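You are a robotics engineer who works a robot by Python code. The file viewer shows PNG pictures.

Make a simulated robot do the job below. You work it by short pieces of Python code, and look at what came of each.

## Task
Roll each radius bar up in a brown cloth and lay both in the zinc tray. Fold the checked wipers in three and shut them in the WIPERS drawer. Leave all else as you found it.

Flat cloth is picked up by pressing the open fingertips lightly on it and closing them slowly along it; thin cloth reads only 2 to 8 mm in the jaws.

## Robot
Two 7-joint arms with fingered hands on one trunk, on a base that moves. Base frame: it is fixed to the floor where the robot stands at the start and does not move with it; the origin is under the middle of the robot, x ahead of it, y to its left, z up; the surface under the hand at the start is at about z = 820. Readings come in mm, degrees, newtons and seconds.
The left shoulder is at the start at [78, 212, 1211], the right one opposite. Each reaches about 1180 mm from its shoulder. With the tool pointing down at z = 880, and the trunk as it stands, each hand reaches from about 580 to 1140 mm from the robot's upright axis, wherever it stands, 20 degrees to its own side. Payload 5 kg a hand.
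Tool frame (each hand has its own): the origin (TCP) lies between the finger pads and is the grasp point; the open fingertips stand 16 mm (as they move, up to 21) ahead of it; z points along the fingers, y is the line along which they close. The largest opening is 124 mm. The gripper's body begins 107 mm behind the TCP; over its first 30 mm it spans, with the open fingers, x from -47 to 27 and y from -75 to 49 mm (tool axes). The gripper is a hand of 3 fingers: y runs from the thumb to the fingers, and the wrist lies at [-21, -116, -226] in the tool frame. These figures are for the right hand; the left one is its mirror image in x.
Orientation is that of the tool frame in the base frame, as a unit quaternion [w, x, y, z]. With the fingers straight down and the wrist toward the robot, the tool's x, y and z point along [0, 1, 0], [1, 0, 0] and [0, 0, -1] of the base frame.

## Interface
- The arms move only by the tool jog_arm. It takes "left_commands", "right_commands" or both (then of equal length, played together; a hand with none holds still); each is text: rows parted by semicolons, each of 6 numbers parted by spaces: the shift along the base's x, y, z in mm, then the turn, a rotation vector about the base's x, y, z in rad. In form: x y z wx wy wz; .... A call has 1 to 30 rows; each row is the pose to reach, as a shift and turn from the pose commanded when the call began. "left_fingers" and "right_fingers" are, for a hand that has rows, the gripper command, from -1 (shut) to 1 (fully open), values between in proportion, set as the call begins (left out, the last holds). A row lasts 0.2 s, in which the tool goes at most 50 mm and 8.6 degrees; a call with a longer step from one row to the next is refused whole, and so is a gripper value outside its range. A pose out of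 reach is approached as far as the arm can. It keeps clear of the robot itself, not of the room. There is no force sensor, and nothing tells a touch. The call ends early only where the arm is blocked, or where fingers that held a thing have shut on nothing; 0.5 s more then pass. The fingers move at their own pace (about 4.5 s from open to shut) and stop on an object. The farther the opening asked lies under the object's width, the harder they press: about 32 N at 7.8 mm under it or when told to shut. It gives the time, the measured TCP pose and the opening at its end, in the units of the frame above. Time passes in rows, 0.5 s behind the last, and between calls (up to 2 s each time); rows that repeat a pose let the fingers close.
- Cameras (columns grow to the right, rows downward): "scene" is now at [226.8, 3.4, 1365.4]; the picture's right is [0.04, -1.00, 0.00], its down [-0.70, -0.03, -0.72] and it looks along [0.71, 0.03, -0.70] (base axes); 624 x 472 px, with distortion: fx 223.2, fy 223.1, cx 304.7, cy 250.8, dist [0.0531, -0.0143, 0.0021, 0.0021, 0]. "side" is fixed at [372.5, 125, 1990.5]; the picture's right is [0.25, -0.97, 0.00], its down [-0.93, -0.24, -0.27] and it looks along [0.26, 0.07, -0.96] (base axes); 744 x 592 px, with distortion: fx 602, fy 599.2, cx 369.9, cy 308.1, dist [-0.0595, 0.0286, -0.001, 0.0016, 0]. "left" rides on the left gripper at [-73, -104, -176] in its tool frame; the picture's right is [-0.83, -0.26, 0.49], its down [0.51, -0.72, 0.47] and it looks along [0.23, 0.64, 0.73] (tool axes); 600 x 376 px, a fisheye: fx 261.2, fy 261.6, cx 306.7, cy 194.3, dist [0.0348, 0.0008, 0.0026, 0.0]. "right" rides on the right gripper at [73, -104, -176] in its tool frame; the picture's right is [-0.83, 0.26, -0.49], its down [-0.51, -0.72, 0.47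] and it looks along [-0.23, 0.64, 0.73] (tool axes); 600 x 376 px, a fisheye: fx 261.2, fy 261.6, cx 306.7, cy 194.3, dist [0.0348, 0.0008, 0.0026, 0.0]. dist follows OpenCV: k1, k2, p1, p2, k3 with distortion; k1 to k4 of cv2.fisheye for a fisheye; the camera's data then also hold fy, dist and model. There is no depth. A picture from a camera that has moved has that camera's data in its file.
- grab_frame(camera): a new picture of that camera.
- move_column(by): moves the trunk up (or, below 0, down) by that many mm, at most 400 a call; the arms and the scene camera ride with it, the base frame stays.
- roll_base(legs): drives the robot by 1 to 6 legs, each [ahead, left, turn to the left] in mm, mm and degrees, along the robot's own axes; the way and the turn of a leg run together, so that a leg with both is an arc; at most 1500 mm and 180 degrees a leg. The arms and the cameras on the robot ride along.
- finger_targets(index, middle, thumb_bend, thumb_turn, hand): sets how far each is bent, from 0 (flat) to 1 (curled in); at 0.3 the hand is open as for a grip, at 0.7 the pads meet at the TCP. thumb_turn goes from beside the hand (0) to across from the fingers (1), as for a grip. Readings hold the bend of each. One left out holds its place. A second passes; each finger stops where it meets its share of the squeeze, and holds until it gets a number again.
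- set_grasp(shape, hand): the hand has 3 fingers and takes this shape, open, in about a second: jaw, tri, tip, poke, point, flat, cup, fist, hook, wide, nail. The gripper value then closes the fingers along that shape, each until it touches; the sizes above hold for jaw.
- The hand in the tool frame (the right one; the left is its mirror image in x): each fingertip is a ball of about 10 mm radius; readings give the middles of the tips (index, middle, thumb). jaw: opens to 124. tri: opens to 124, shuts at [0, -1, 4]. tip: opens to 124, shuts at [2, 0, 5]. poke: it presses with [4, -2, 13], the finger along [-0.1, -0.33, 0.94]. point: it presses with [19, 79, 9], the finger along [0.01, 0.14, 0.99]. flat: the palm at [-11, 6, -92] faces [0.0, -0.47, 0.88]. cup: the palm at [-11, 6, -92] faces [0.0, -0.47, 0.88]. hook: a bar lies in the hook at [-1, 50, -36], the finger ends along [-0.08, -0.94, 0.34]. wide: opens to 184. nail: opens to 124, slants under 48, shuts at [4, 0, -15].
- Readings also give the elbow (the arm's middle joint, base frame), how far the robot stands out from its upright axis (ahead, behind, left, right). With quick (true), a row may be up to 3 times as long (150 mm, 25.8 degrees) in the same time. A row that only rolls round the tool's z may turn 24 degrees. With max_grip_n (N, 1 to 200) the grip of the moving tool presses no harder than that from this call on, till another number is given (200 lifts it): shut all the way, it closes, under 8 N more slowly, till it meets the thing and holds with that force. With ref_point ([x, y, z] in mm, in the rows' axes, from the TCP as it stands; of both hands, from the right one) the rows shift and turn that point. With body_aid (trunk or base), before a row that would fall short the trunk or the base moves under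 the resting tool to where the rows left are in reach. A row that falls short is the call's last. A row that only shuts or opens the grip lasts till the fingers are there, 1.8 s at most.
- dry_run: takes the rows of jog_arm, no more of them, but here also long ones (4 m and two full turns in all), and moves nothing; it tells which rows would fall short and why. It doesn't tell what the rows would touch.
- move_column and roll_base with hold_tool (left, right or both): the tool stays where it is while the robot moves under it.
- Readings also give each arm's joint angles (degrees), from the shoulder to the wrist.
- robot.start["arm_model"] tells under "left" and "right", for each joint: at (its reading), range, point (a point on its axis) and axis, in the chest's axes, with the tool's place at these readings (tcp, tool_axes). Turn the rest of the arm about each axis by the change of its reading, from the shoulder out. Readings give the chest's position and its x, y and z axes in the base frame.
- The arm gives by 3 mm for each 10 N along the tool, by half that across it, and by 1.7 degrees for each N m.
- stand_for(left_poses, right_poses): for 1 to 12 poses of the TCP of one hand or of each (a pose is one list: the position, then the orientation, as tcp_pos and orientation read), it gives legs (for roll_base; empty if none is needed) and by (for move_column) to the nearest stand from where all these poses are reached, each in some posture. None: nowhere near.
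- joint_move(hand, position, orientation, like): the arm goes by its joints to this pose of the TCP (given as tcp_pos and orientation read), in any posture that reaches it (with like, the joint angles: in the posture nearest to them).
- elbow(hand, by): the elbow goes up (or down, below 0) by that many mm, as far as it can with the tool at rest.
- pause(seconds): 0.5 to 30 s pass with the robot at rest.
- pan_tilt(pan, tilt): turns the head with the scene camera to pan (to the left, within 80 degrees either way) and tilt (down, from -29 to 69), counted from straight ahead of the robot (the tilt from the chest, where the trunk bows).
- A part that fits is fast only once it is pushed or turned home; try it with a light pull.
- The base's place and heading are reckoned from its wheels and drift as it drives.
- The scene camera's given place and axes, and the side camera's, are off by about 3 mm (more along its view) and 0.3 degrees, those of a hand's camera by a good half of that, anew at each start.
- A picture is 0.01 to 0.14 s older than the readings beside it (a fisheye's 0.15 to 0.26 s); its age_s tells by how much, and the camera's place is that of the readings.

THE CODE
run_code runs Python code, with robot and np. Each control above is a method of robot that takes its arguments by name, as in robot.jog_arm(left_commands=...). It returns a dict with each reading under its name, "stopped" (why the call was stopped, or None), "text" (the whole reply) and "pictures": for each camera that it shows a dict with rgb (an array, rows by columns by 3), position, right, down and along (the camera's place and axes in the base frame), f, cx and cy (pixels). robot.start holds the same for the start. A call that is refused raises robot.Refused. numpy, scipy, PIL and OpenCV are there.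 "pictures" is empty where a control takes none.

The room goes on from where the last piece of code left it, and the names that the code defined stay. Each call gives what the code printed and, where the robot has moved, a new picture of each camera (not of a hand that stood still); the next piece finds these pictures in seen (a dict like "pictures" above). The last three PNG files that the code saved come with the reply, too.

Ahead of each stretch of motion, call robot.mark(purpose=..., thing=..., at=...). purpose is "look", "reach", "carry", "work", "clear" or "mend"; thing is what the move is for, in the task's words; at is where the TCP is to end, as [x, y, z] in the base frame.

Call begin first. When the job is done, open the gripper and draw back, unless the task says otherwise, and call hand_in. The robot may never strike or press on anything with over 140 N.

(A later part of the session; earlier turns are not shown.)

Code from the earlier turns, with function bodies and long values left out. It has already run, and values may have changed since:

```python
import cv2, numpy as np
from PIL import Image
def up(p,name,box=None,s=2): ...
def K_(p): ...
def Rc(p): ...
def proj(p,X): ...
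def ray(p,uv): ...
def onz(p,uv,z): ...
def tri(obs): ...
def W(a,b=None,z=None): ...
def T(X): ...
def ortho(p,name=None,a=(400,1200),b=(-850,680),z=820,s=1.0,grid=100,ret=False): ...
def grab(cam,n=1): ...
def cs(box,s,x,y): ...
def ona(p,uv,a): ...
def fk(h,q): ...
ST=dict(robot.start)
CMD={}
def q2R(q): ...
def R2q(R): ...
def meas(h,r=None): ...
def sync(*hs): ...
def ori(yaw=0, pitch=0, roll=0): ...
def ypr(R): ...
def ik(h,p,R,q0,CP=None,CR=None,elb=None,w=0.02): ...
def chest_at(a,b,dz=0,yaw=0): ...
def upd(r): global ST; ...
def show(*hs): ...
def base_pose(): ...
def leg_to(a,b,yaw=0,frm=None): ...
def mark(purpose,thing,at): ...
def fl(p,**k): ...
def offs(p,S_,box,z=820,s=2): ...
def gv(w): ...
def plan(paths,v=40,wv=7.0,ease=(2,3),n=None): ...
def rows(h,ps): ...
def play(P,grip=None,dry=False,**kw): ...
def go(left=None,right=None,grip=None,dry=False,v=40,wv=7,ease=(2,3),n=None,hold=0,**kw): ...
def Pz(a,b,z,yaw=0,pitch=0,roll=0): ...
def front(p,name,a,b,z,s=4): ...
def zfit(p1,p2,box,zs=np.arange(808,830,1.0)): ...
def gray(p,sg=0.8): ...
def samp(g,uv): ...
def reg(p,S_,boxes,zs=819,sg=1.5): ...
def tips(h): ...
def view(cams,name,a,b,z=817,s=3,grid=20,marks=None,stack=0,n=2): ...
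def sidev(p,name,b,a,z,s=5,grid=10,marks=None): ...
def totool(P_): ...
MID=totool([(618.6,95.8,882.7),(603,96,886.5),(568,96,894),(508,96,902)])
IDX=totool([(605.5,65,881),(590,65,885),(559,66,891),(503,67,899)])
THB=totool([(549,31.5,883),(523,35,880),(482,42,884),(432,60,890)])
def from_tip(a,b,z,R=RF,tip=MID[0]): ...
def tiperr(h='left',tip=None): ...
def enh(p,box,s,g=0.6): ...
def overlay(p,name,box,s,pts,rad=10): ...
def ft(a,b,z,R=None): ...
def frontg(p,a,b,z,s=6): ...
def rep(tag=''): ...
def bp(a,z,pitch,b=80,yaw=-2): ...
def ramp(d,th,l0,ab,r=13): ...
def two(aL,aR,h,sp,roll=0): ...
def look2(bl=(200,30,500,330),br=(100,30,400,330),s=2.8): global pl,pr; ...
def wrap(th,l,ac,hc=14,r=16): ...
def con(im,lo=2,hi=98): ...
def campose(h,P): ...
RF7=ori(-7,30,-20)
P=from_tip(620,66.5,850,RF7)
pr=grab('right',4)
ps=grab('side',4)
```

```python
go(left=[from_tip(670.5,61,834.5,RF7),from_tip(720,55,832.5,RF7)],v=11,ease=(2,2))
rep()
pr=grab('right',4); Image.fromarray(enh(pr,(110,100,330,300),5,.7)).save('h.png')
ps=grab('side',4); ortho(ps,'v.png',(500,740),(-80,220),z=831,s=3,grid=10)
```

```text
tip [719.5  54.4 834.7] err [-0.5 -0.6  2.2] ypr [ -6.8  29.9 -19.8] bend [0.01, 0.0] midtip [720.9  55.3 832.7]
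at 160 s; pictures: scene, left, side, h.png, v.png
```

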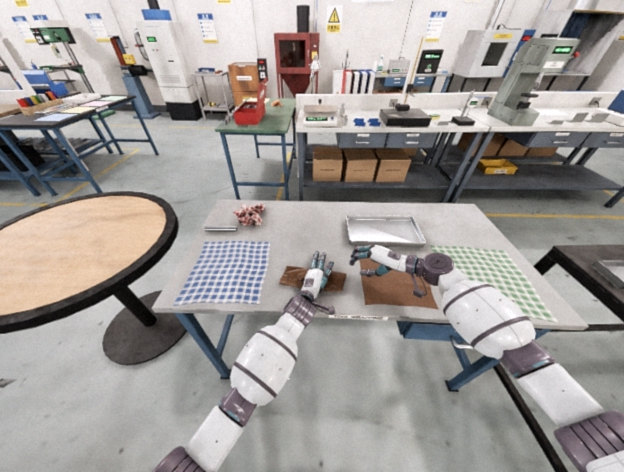

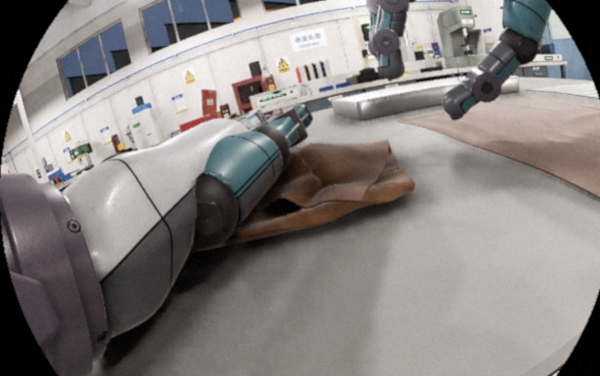

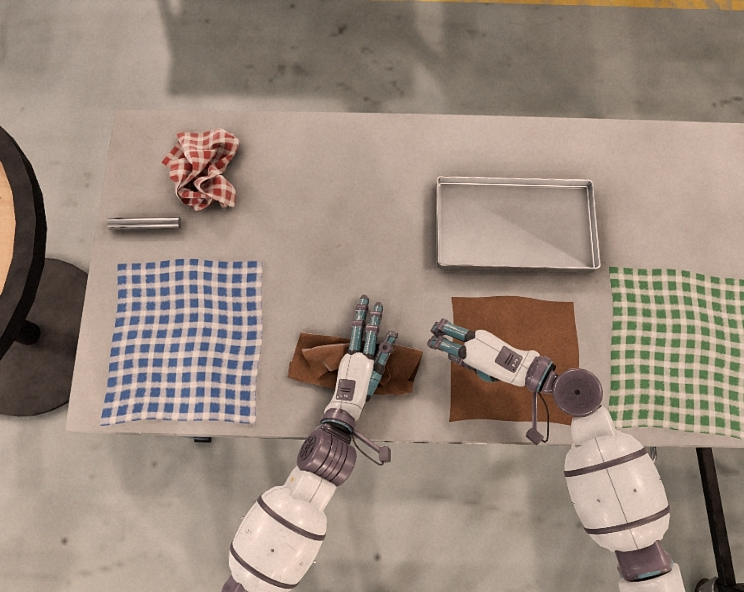

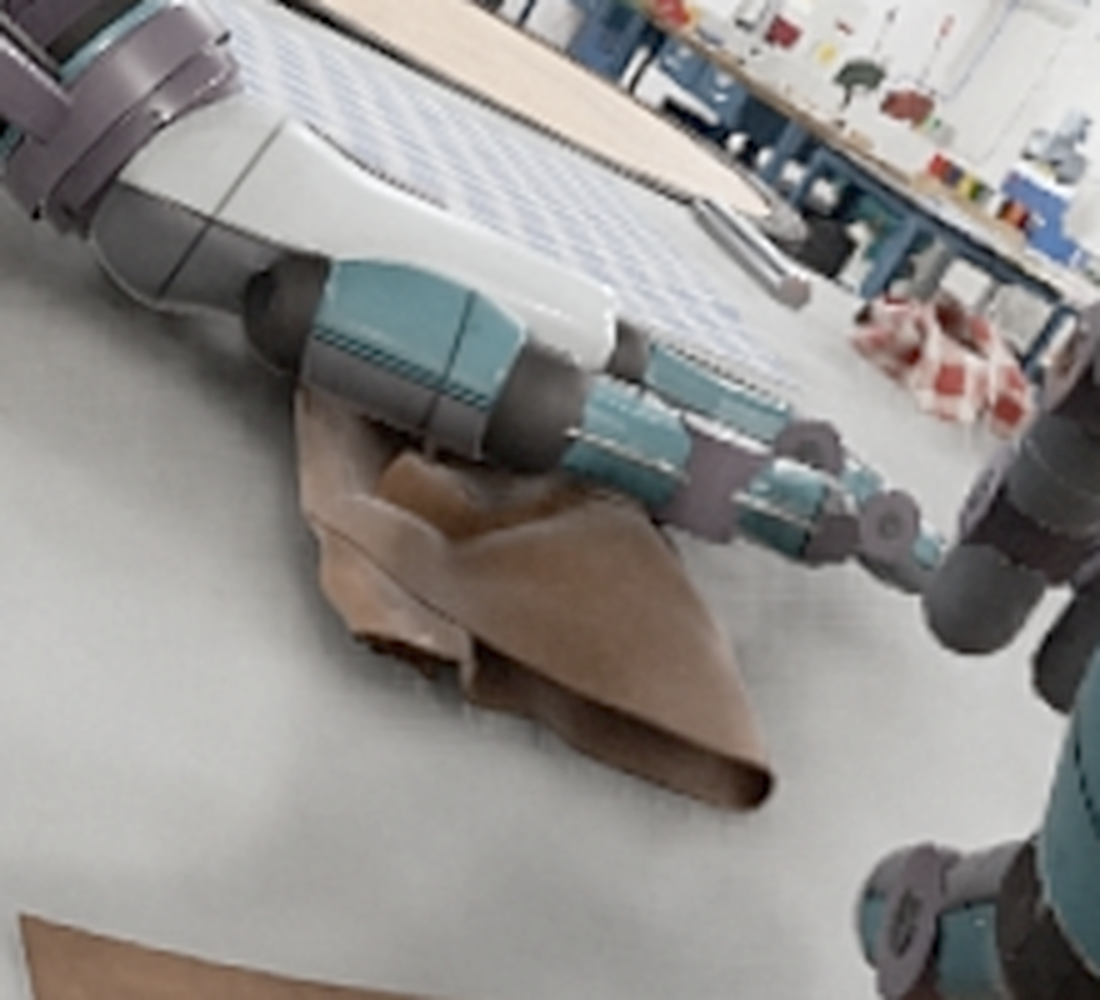

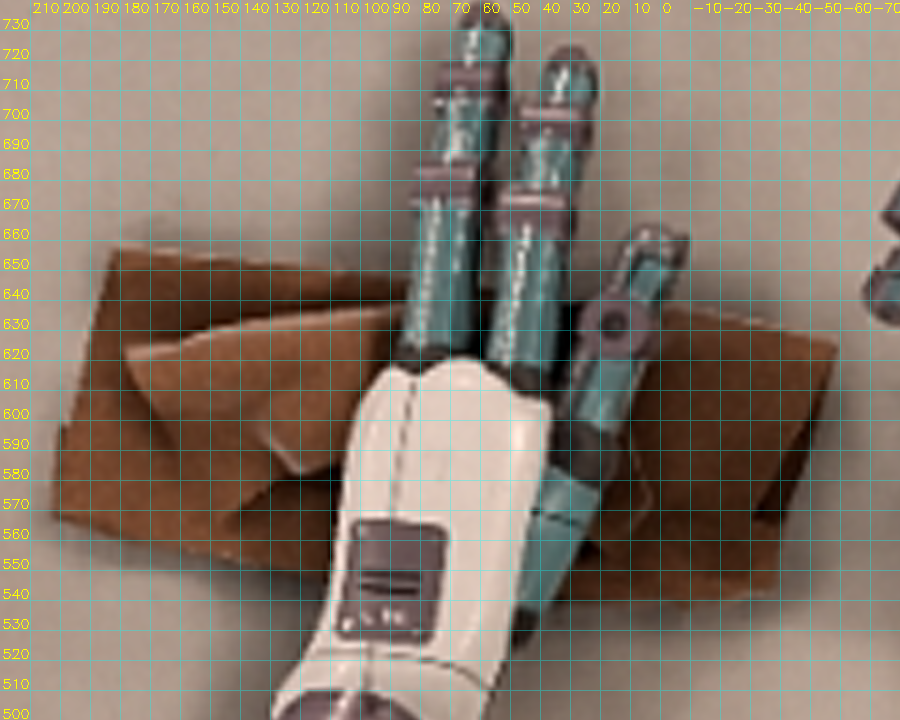

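```python
mark('clear','radius bar in brown cloth',W(560,200,860))
go(left=[from_tip(720,56,862,RF7),from_tip(700,110,905,ori(-15,26,-14)),Pz(560,215,885,-35,15,-5)],v=35,wv=7)
show('left')
pr=grab('right',4); pl=grab('left',4); pc=grab('scene',4)
Image.fromarray(np.concatenate([enh(pr,(110,100,330,300),4,.7),enh(pl,(260,100,480,300),4,.7)],1)).save('h.png')
ps=grab('side',4); ortho(ps,'v.png',(500,700),(-80,230),z=831,s=4,grid=10)
```

```text
left T [559.7 214.7 884.3] ypr [-34.9  14.8  -4.9] err [-0.3 -0.3 -0.7] w 119.0 bend [0.01, 0.0, 0.32, 0.0] q [ 46.  50. -49. 110.  46. -41.  17.] elb [ 114.  640. 1073.]
at 163 s; pictures: scene, left, side, h.png, v.png
```

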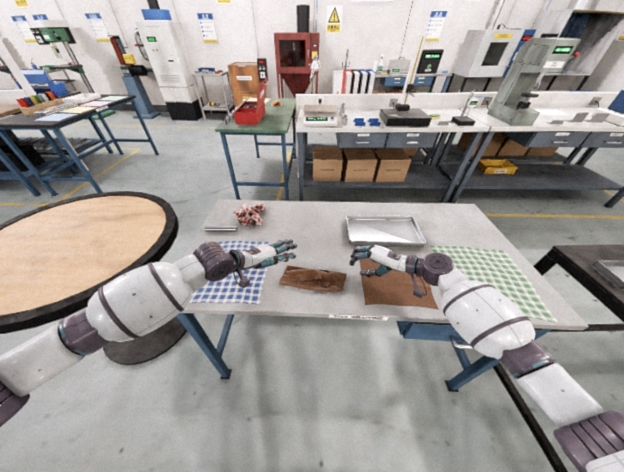

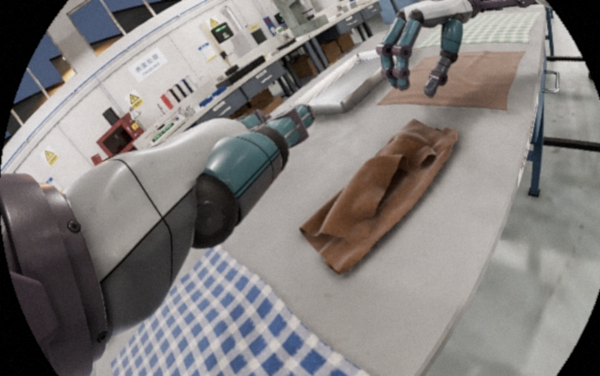

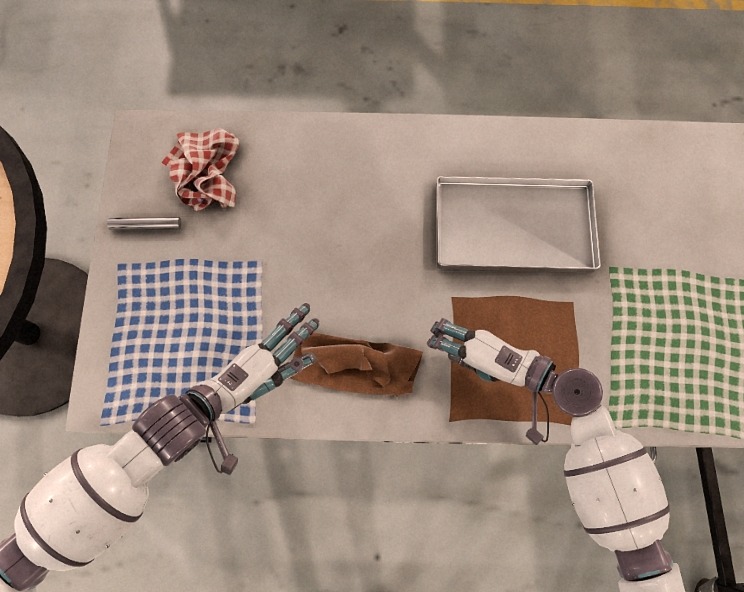

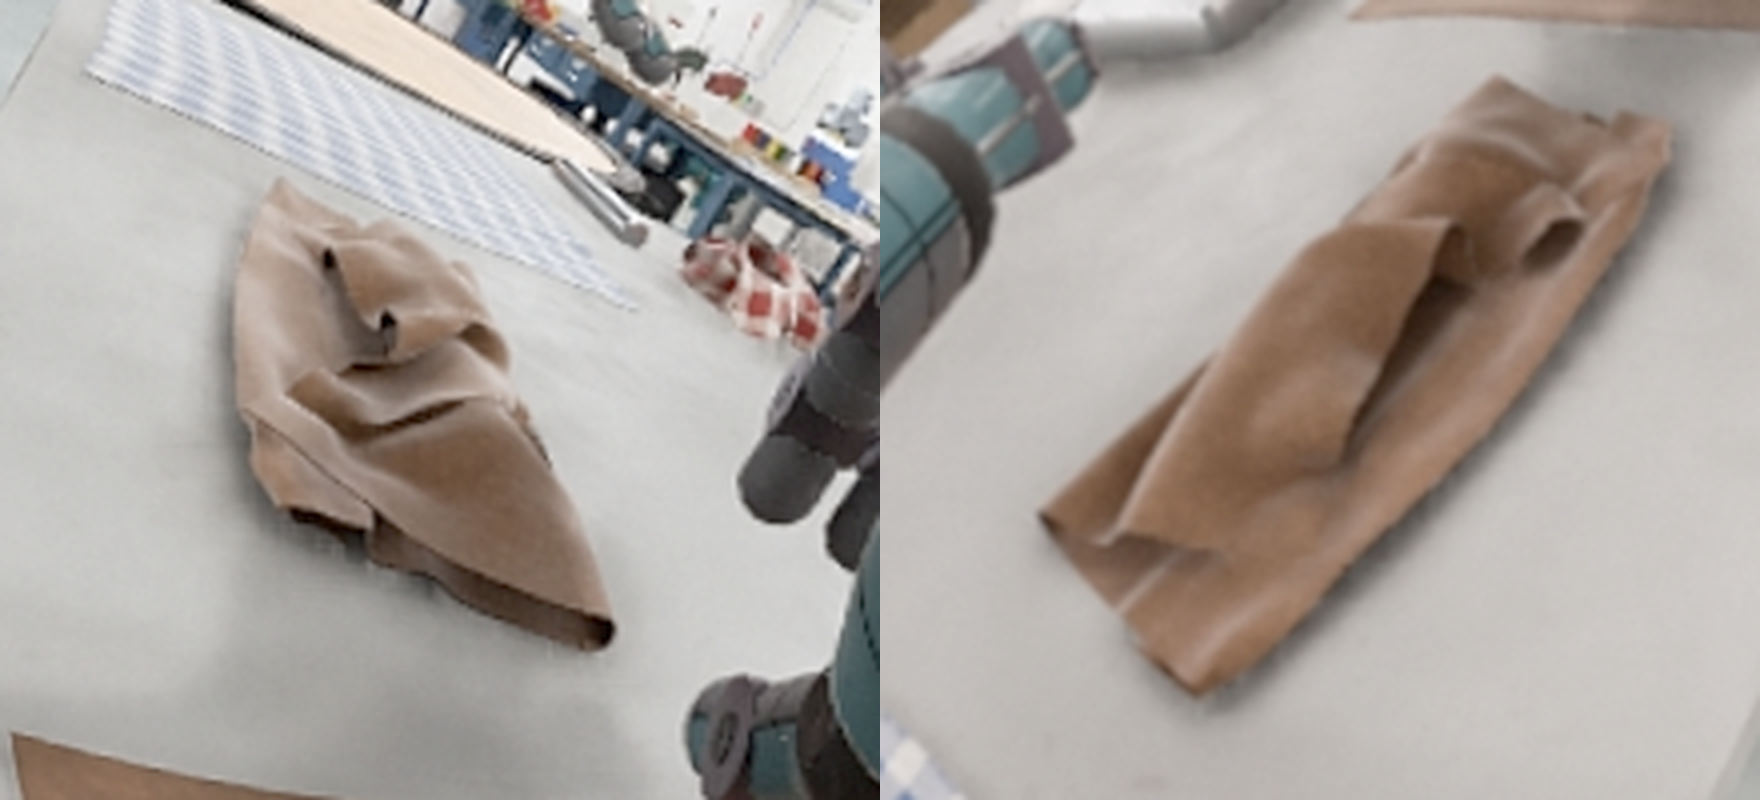

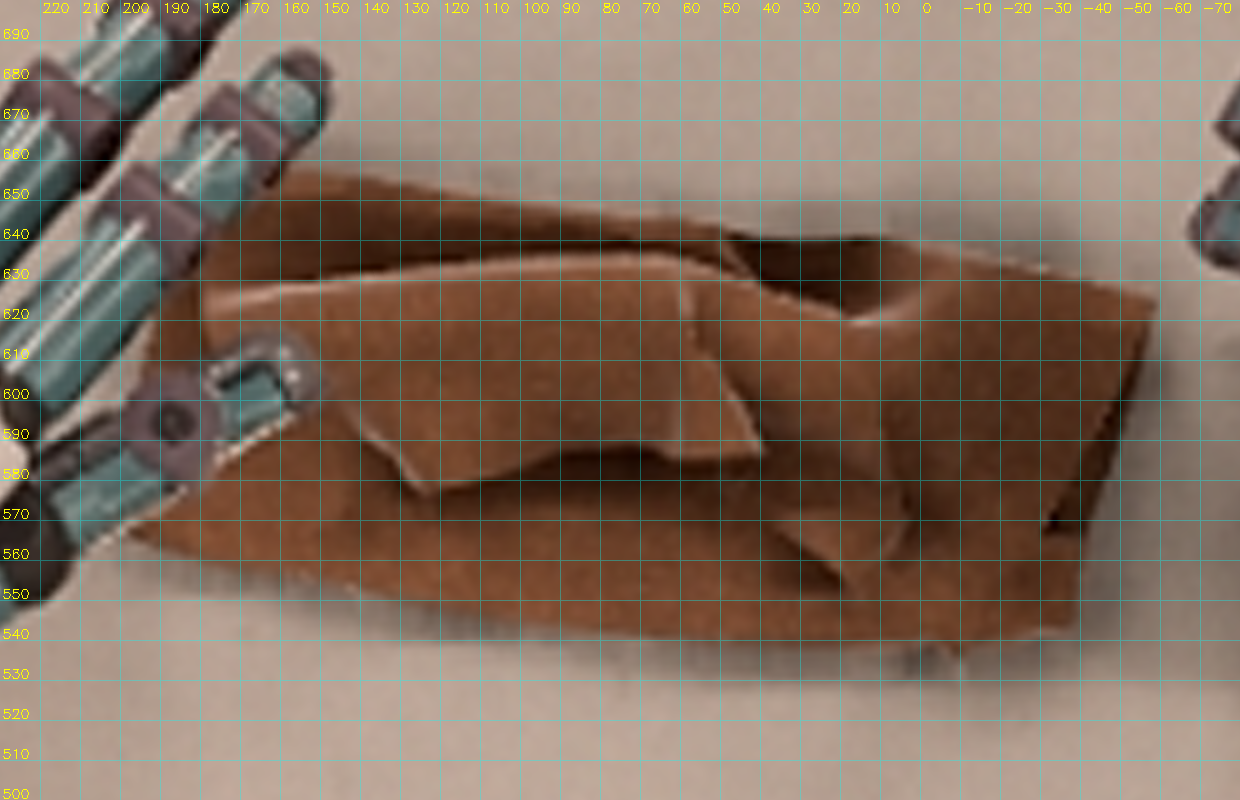

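```python
pr=grab('right',6); pl=grab('left',6); pc=grab('scene',6); ps=grab('side',6)
def sp(a,b,z=831): return proj(ps,W(a,b,z)[None])[0]
for nm,ur,ul,us in (('peak1',(191.8,163),(376.3,211.3),sp(577,124)),('peak2',(206.8,178.8),(403,155.5),sp(586,39)),('ear',(185,193),(435.8,153.8),sp(553,15))):
    for obs in ([(pr,np.array(ur)),(ps,us)],[(pl,np.array(ul)),(ps,us)],[(pl,np.array(ul)),(pr,np.array(ur))]):
        X,e=tri(obs); print(nm,T(X),e)
Image.fromarray(np.concatenate([enh(pr,(160,135,270,270),8,.7),enh(pl,(335,135,455,270),8,.7)],1)).save('h.png')
Image.fromarray(enh(pc,(270,250,355,305),12,.7)).save('c.png')
```

```text
peak1 [579.7 123.9 826.2] [array([-1.3, -0.5]), array([ 0.3, -1. ])]
peak1 [577.3 123.6 819.8] [array([-1.7,  0.2]), array([0.6, 0.8])]
peak1 [578.1 123.1 823.7] [array([-3. , -2.5]), array([-3. ,  0.8])]
peak2 [581.8  39.7 843.5] [array([1.8, 0.6]), array([-0.4,  1.1])]
peak2 [585.2  38.6 831.3] [array([-0.7,  0. ]), array([0.2, 0.4])]
peak2 [580.1  45.3 839.6] [array([-1.5, -1.3]), array([-1.9,  0.6])]
ear [553.9  14.8 829.4] [array([-0.6, -0.3]), array([ 0.1, -0.4])]
ear [552.8  14.  819.5] [array([-1.5,  0. ]), array([0.4, 0.9])]
ear [552.   17.5 825.6] [array([-2.9, -2. ]), array([-4. ,  0.9])]
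at 163 s; pictures: h.png, c.png
```

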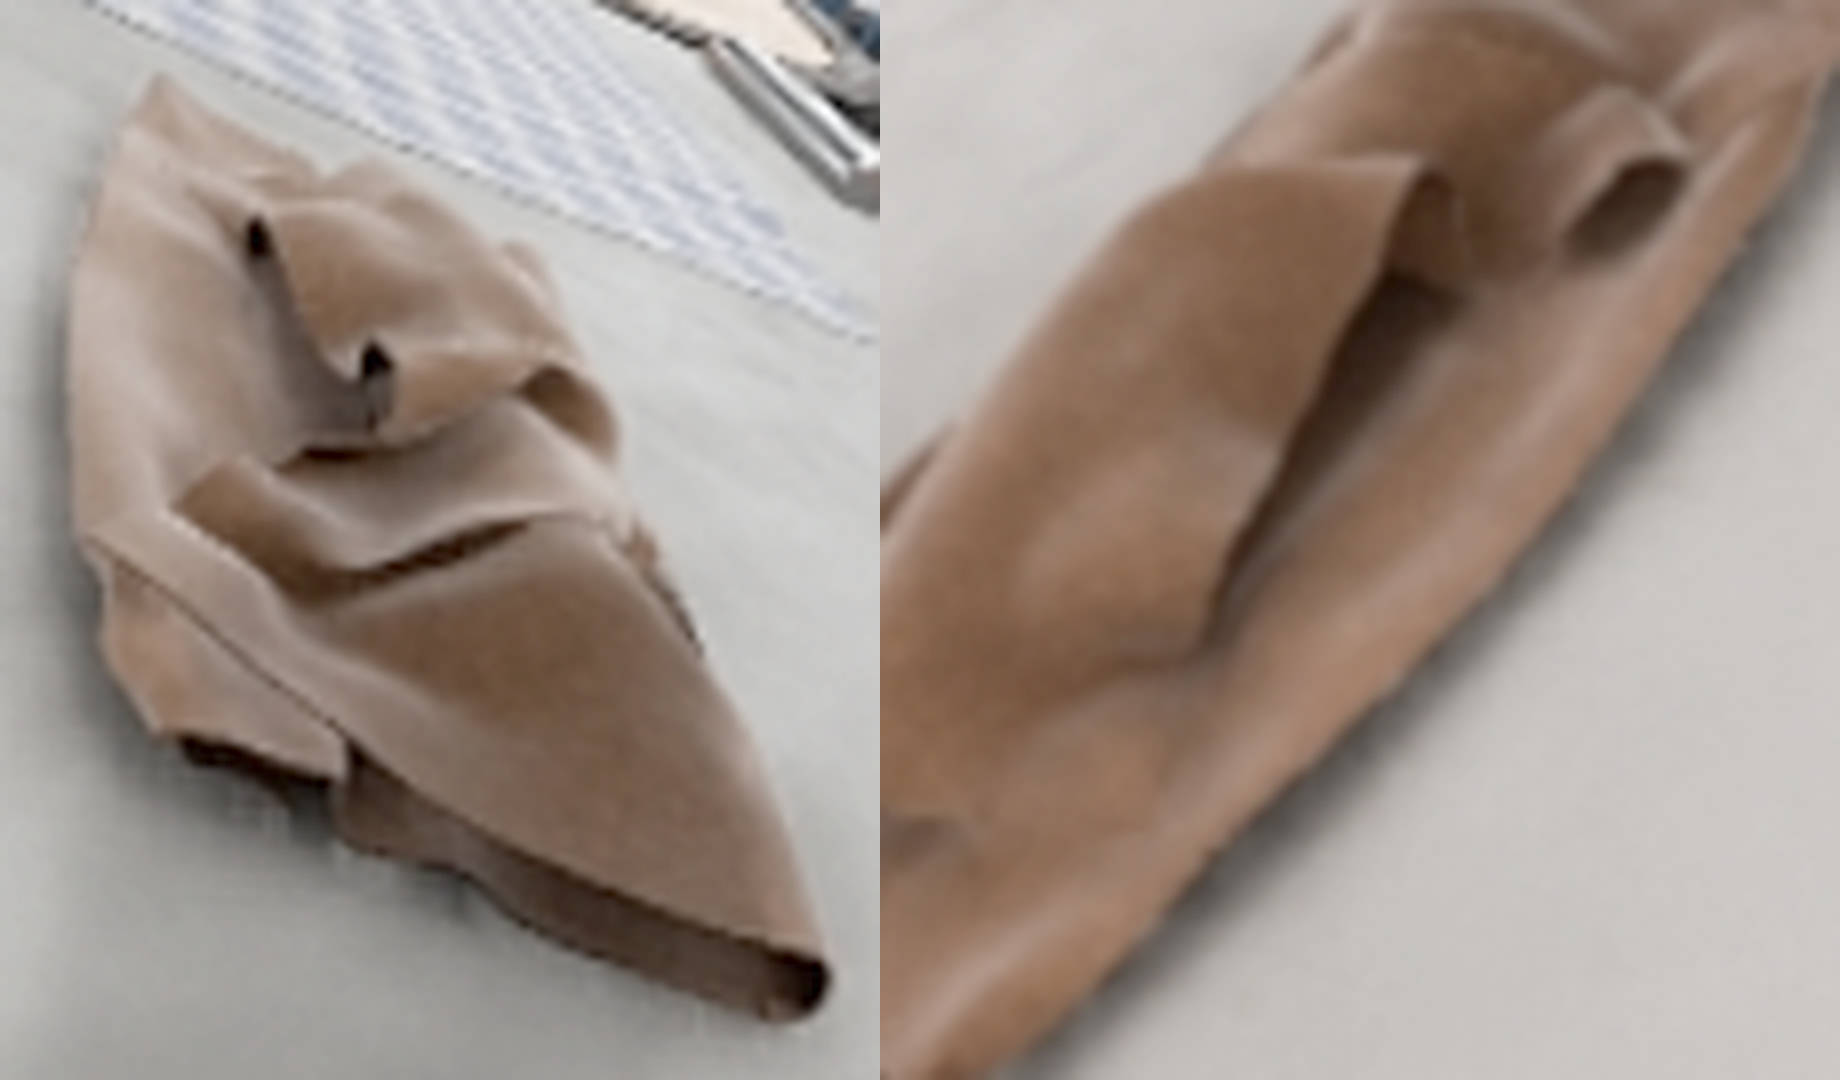

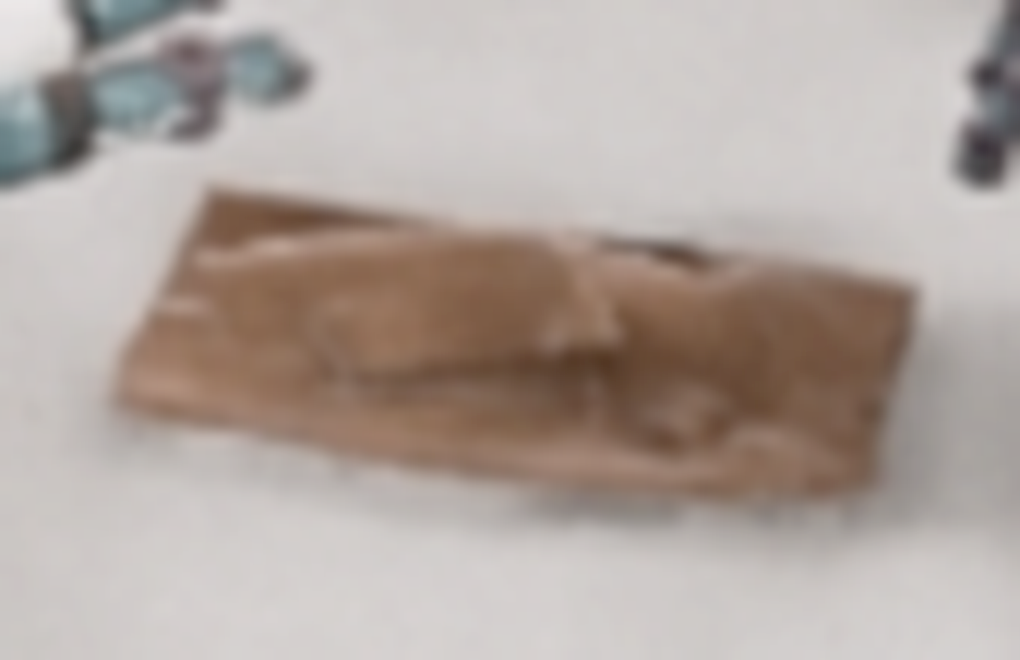

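```python
P=Pz(556,77,846,-90,1.5)
mark('mend','brown cloth (near hem)',P[0])
r=upd(robot.set_grasp(shape='jaw',hand='left'))
go(left=[Pz(552,130,895,-68,5,0),Pz(554,82,872,-88,1.5),P],grip={'left':35},v=22,wv=6)
show('left')
pl=grab('left',4); pr=grab('right',4)
view([pl],'vl.png',(520,640),(0,160),z=822,s=6,grid=10)
Image.fromarray(np.concatenate([enh(pr,(130,100,330,300),4,.7),enh(pl,(220,130,420,330),4,.7)],1)).save('h.png')
```

```text
left T [555.6  77.  845.7] ypr [-89.6   1.3  -0. ] err [-0.4 -0.  -0.3] w 35.2 bend [0.58, 0.58, 0.59, 1.0] q [ 66.  32. -66.  88.  84. -62. -47.] elb [ 265.  513. 1087.]
at 167 s; pictures: scene, left, side, vl.png, h.png
```

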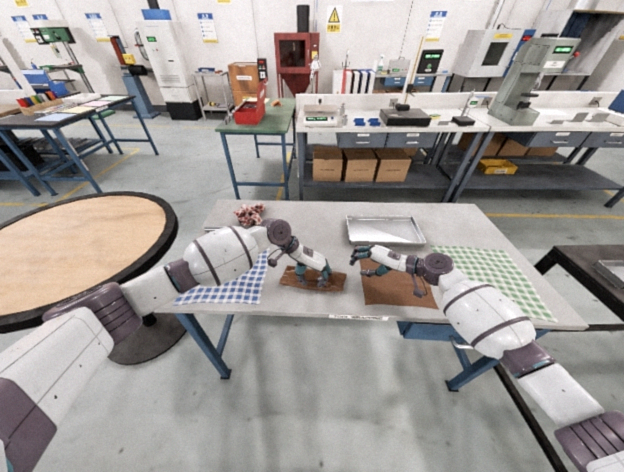

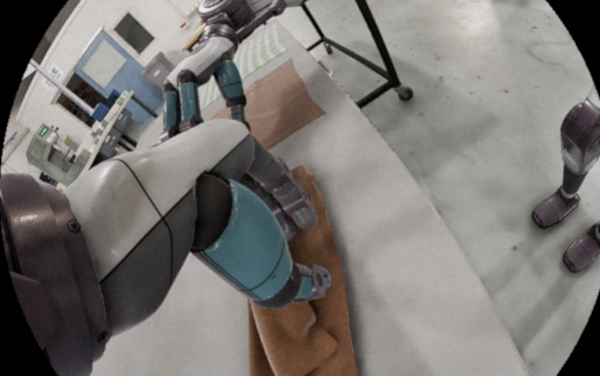

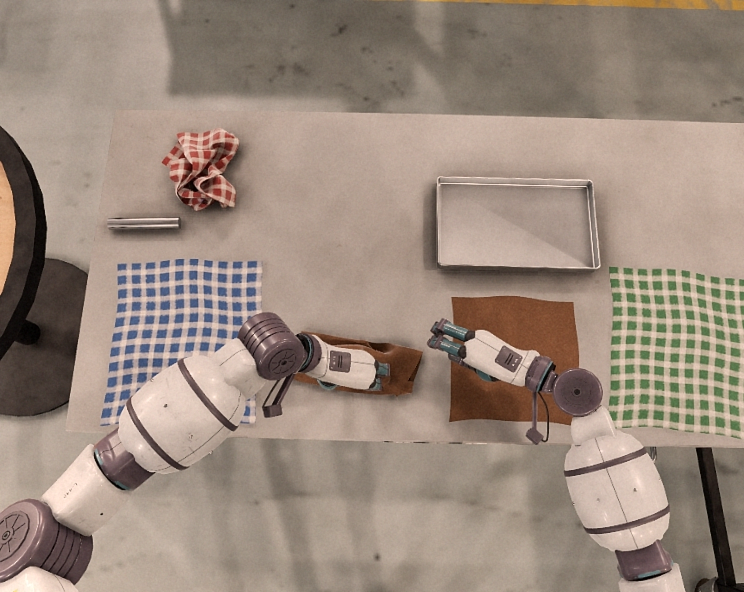

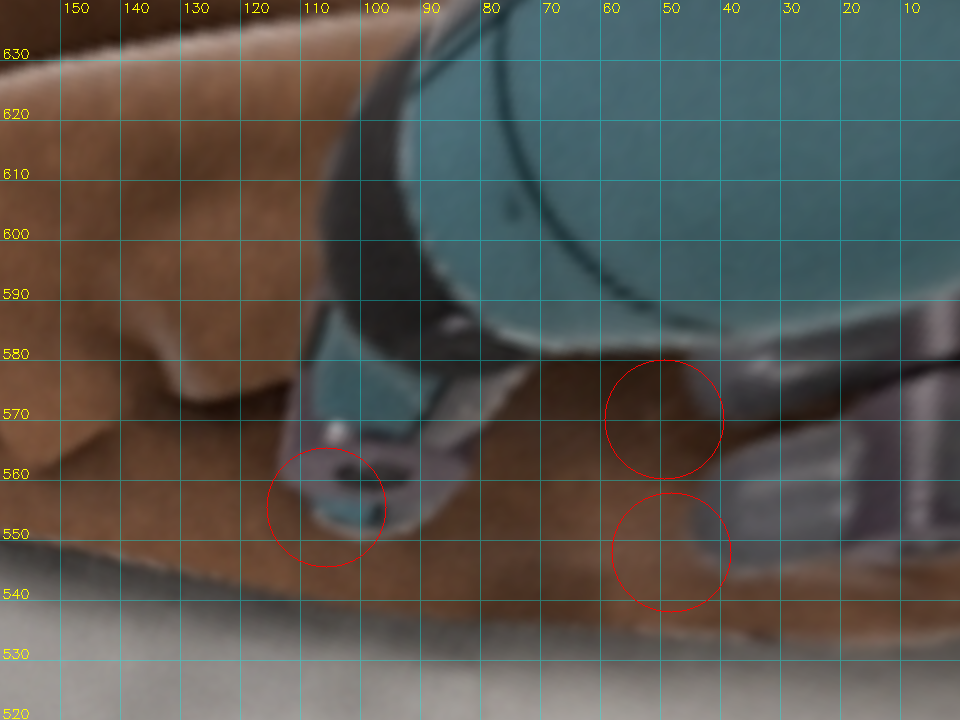

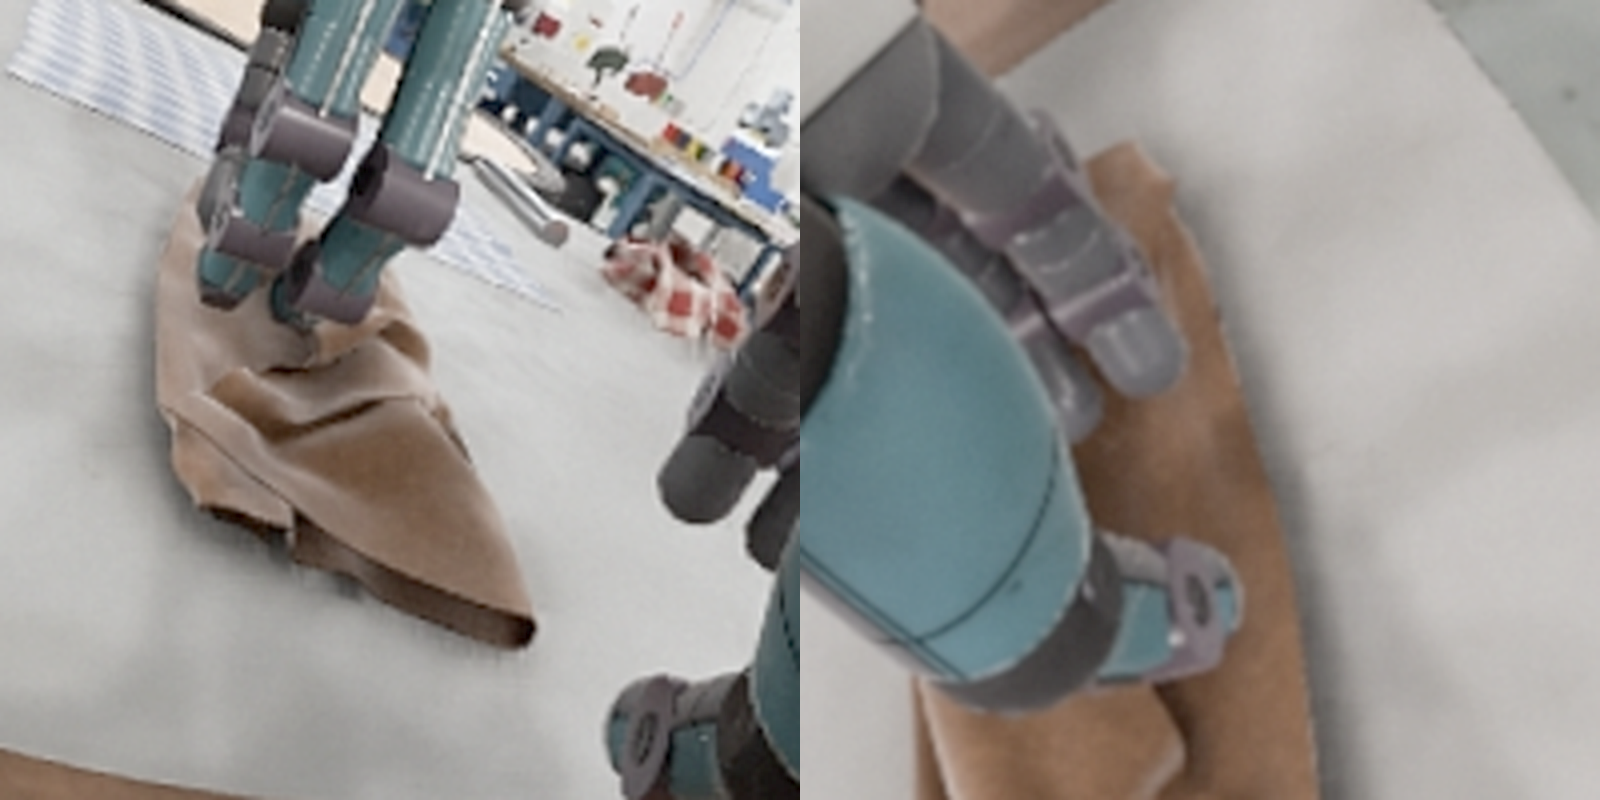

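```python
go(left=[Pz(555,77,831.8,-90,2.0)],v=8,ease=(1,1))
show('left')
eL=T(meas('left')[0]-CMD['left'][0])[2]
if eL>1.2:
    go(left=[Pz(555,77,832.3,-90,2.0)],grip={'left':0},n=7,ease=(0,0))
    show('left'); print(T(tips('left')))
pl=grab('left',4); pr=grab('right',4)
Image.fromarray(np.concatenate([enh(pr,(130,100,330,300),4,.7),enh(pl,(220,130,420,330),4,.7)],1)).save('h.png')
```

```text
left T [555.1  76.9 832.2] ypr [-89.6   1.7   0.1] err [ 0.1 -0.1  0.4] w 35.2 bend [0.58, 0.58, 0.59, 1.0] q [ 65.  31. -66.  87.  85. -61. -48.] elb [ 262.  511. 1080.]
at 168 s; pictures: scene, left, side, h.png
```

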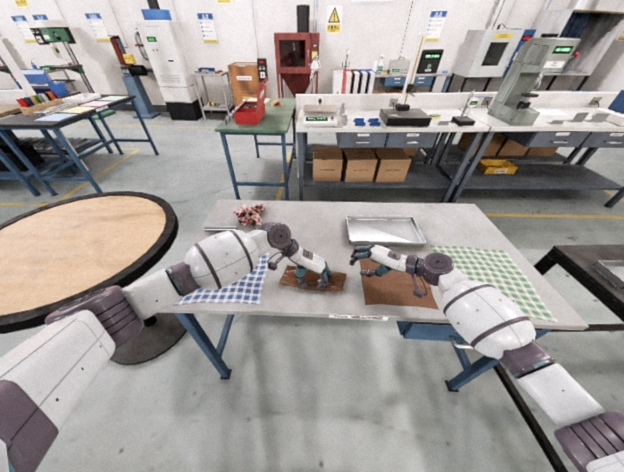

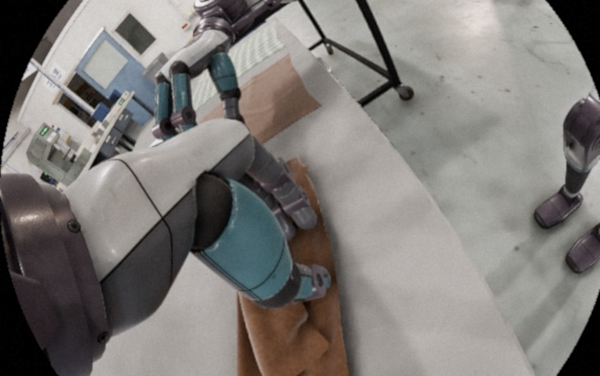

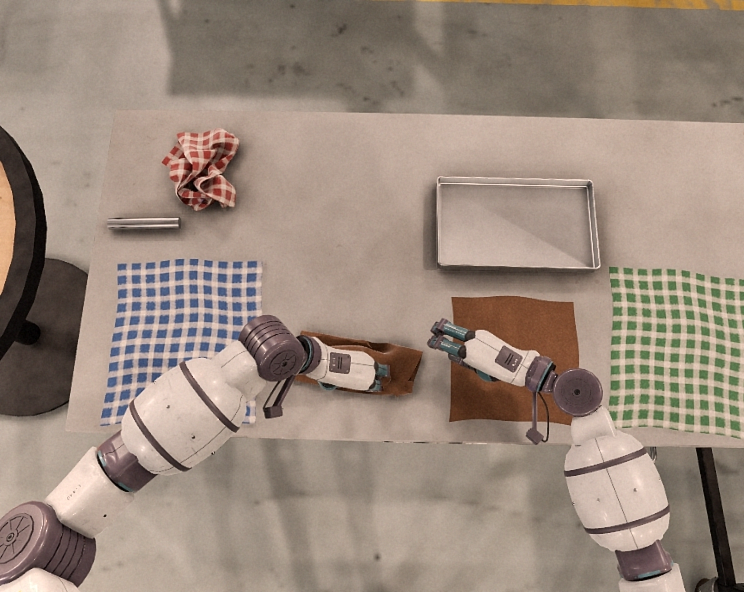

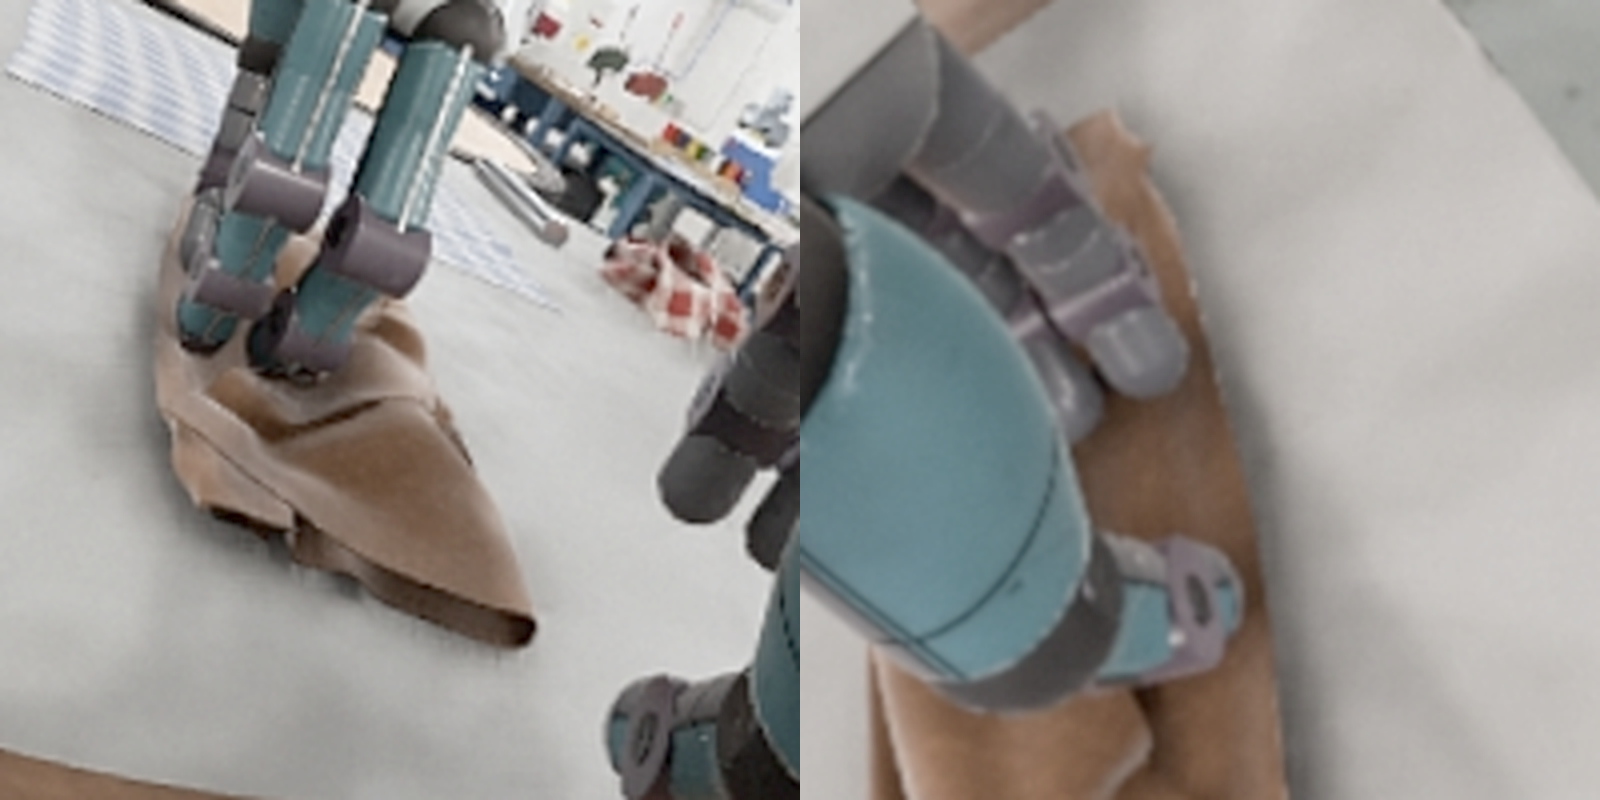

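```python
go(left=[Pz(555,77,830.0,-90,2.0)],grip={'left':0},n=1,hold=6)
show('left'); print(T(tips('left')))
pl=grab('left',4); pr=grab('right',4)
Image.fromarray(np.concatenate([enh(pr,(130,100,330,300),4,.7),enh(pl,(220,130,420,330),4,.7)],1)).save('h.png')
```

```text
left T [555.1  77.1 832.3] ypr [-89.6   1.6   0. ] err [0.1 0.1 2.3] w 0.0 bend [0.69, 0.71, 0.7, 1.0] q [ 65.  31. -66.  87.  84. -61. -48.] elb [ 262.  510. 1080.]
[[546.   71.8 826.1]
 [569.4  73.  827.2]
 [555.6  88.3 827. ]]
at 170 s; pictures: scene, left, side, h.png
```

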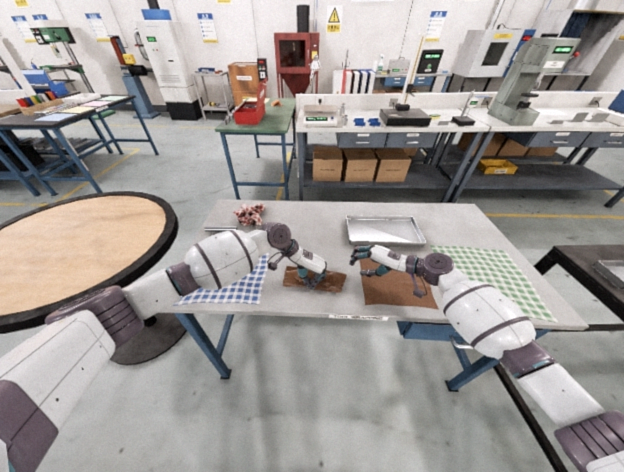

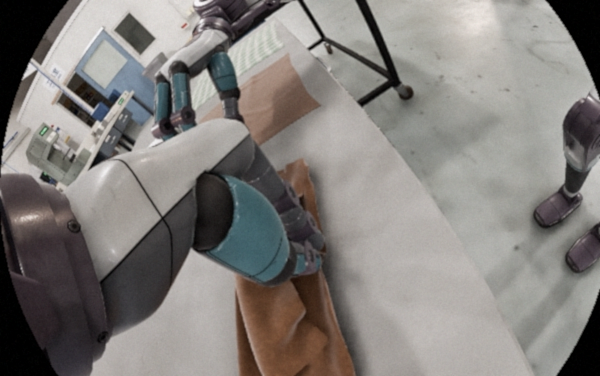

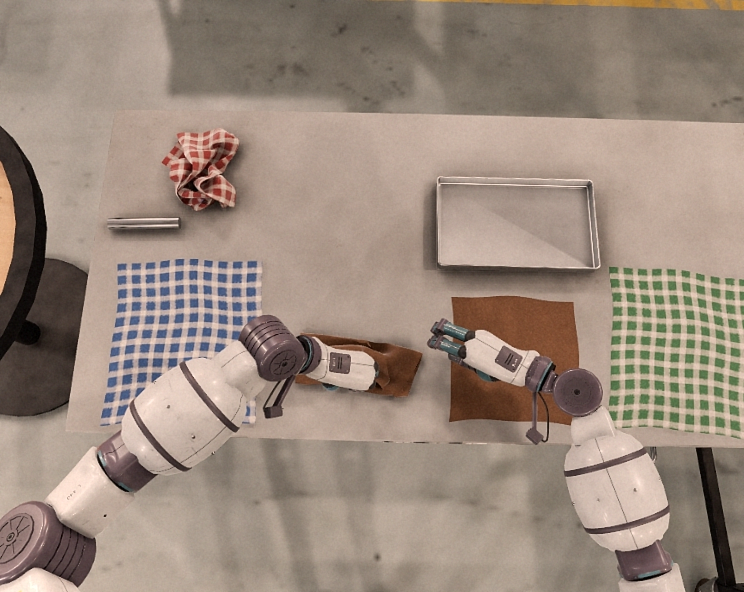

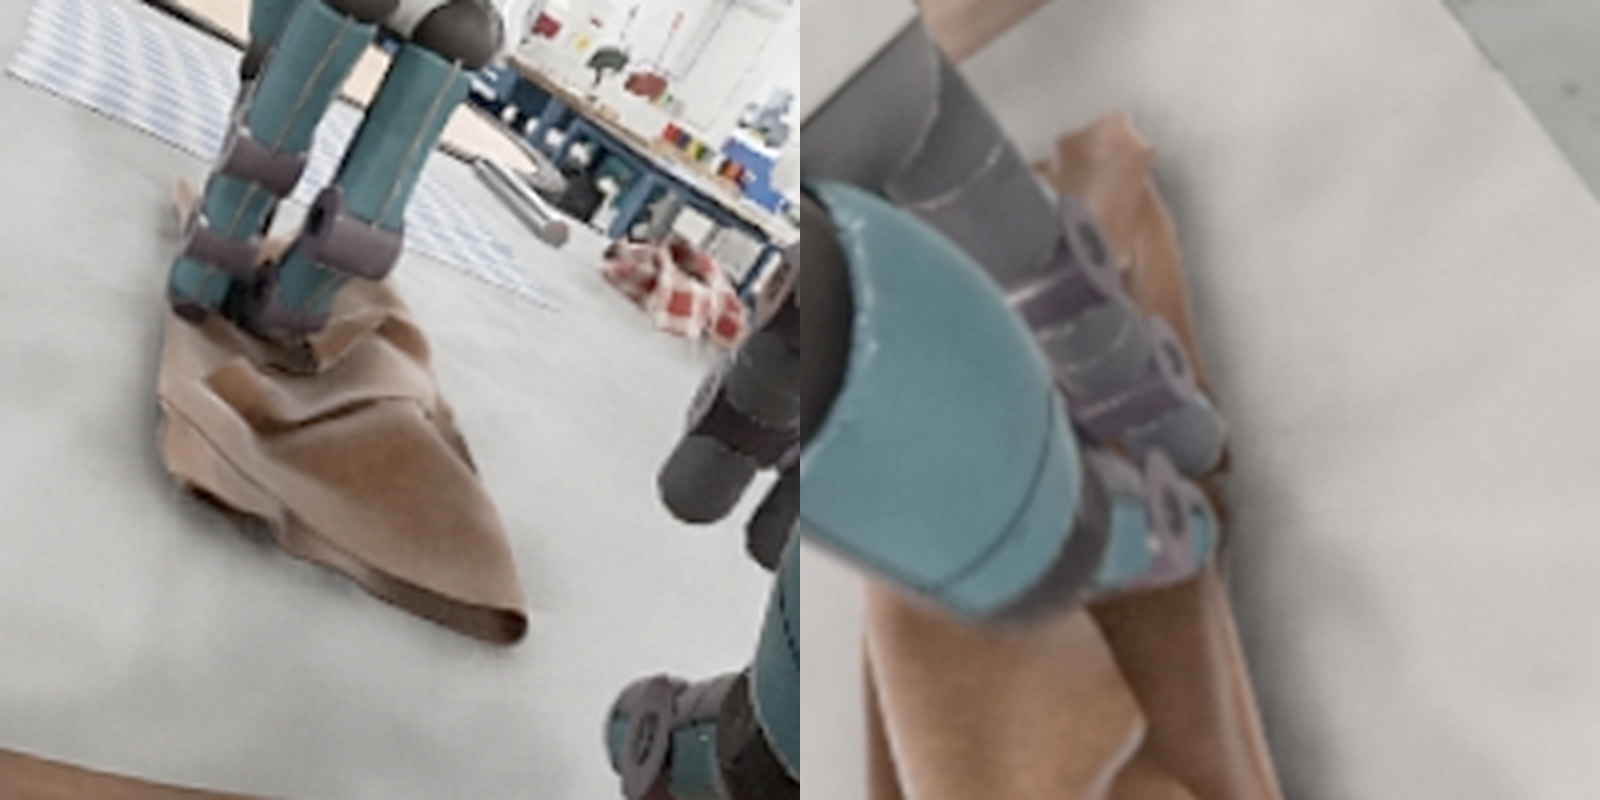

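```python
go(left=[Pz(560,76,847,-92,1),Pz(570,75,865,-94,0),Pz(585,73,890,-96,0)],v=8,ease=(1,2))
show('left')
pl=grab('left',4); pr=grab('right',4)
Image.fromarray(np.concatenate([enh(pr,(130,100,330,300),4,.7),enh(pl,(200,130,420,330),4,.7)],1)).save('h.png')
ps=grab('side',4); ortho(ps,'v.png',(520,740),(-80,230),z=831,s=3,grid=10)
```

```text
left T [584.9  72.7 889.6] ypr [-95.7  -0.1   0.2] err [-0.1 -0.3 -0.4] w 0.0 bend [0.71, 0.71, 0.71, 1.0] q [ 71.  28. -65.  83.  88. -69. -53.] elb [ 295.  489. 1109.]
at 173 s; pictures: scene, left, side, h.png, v.png
```

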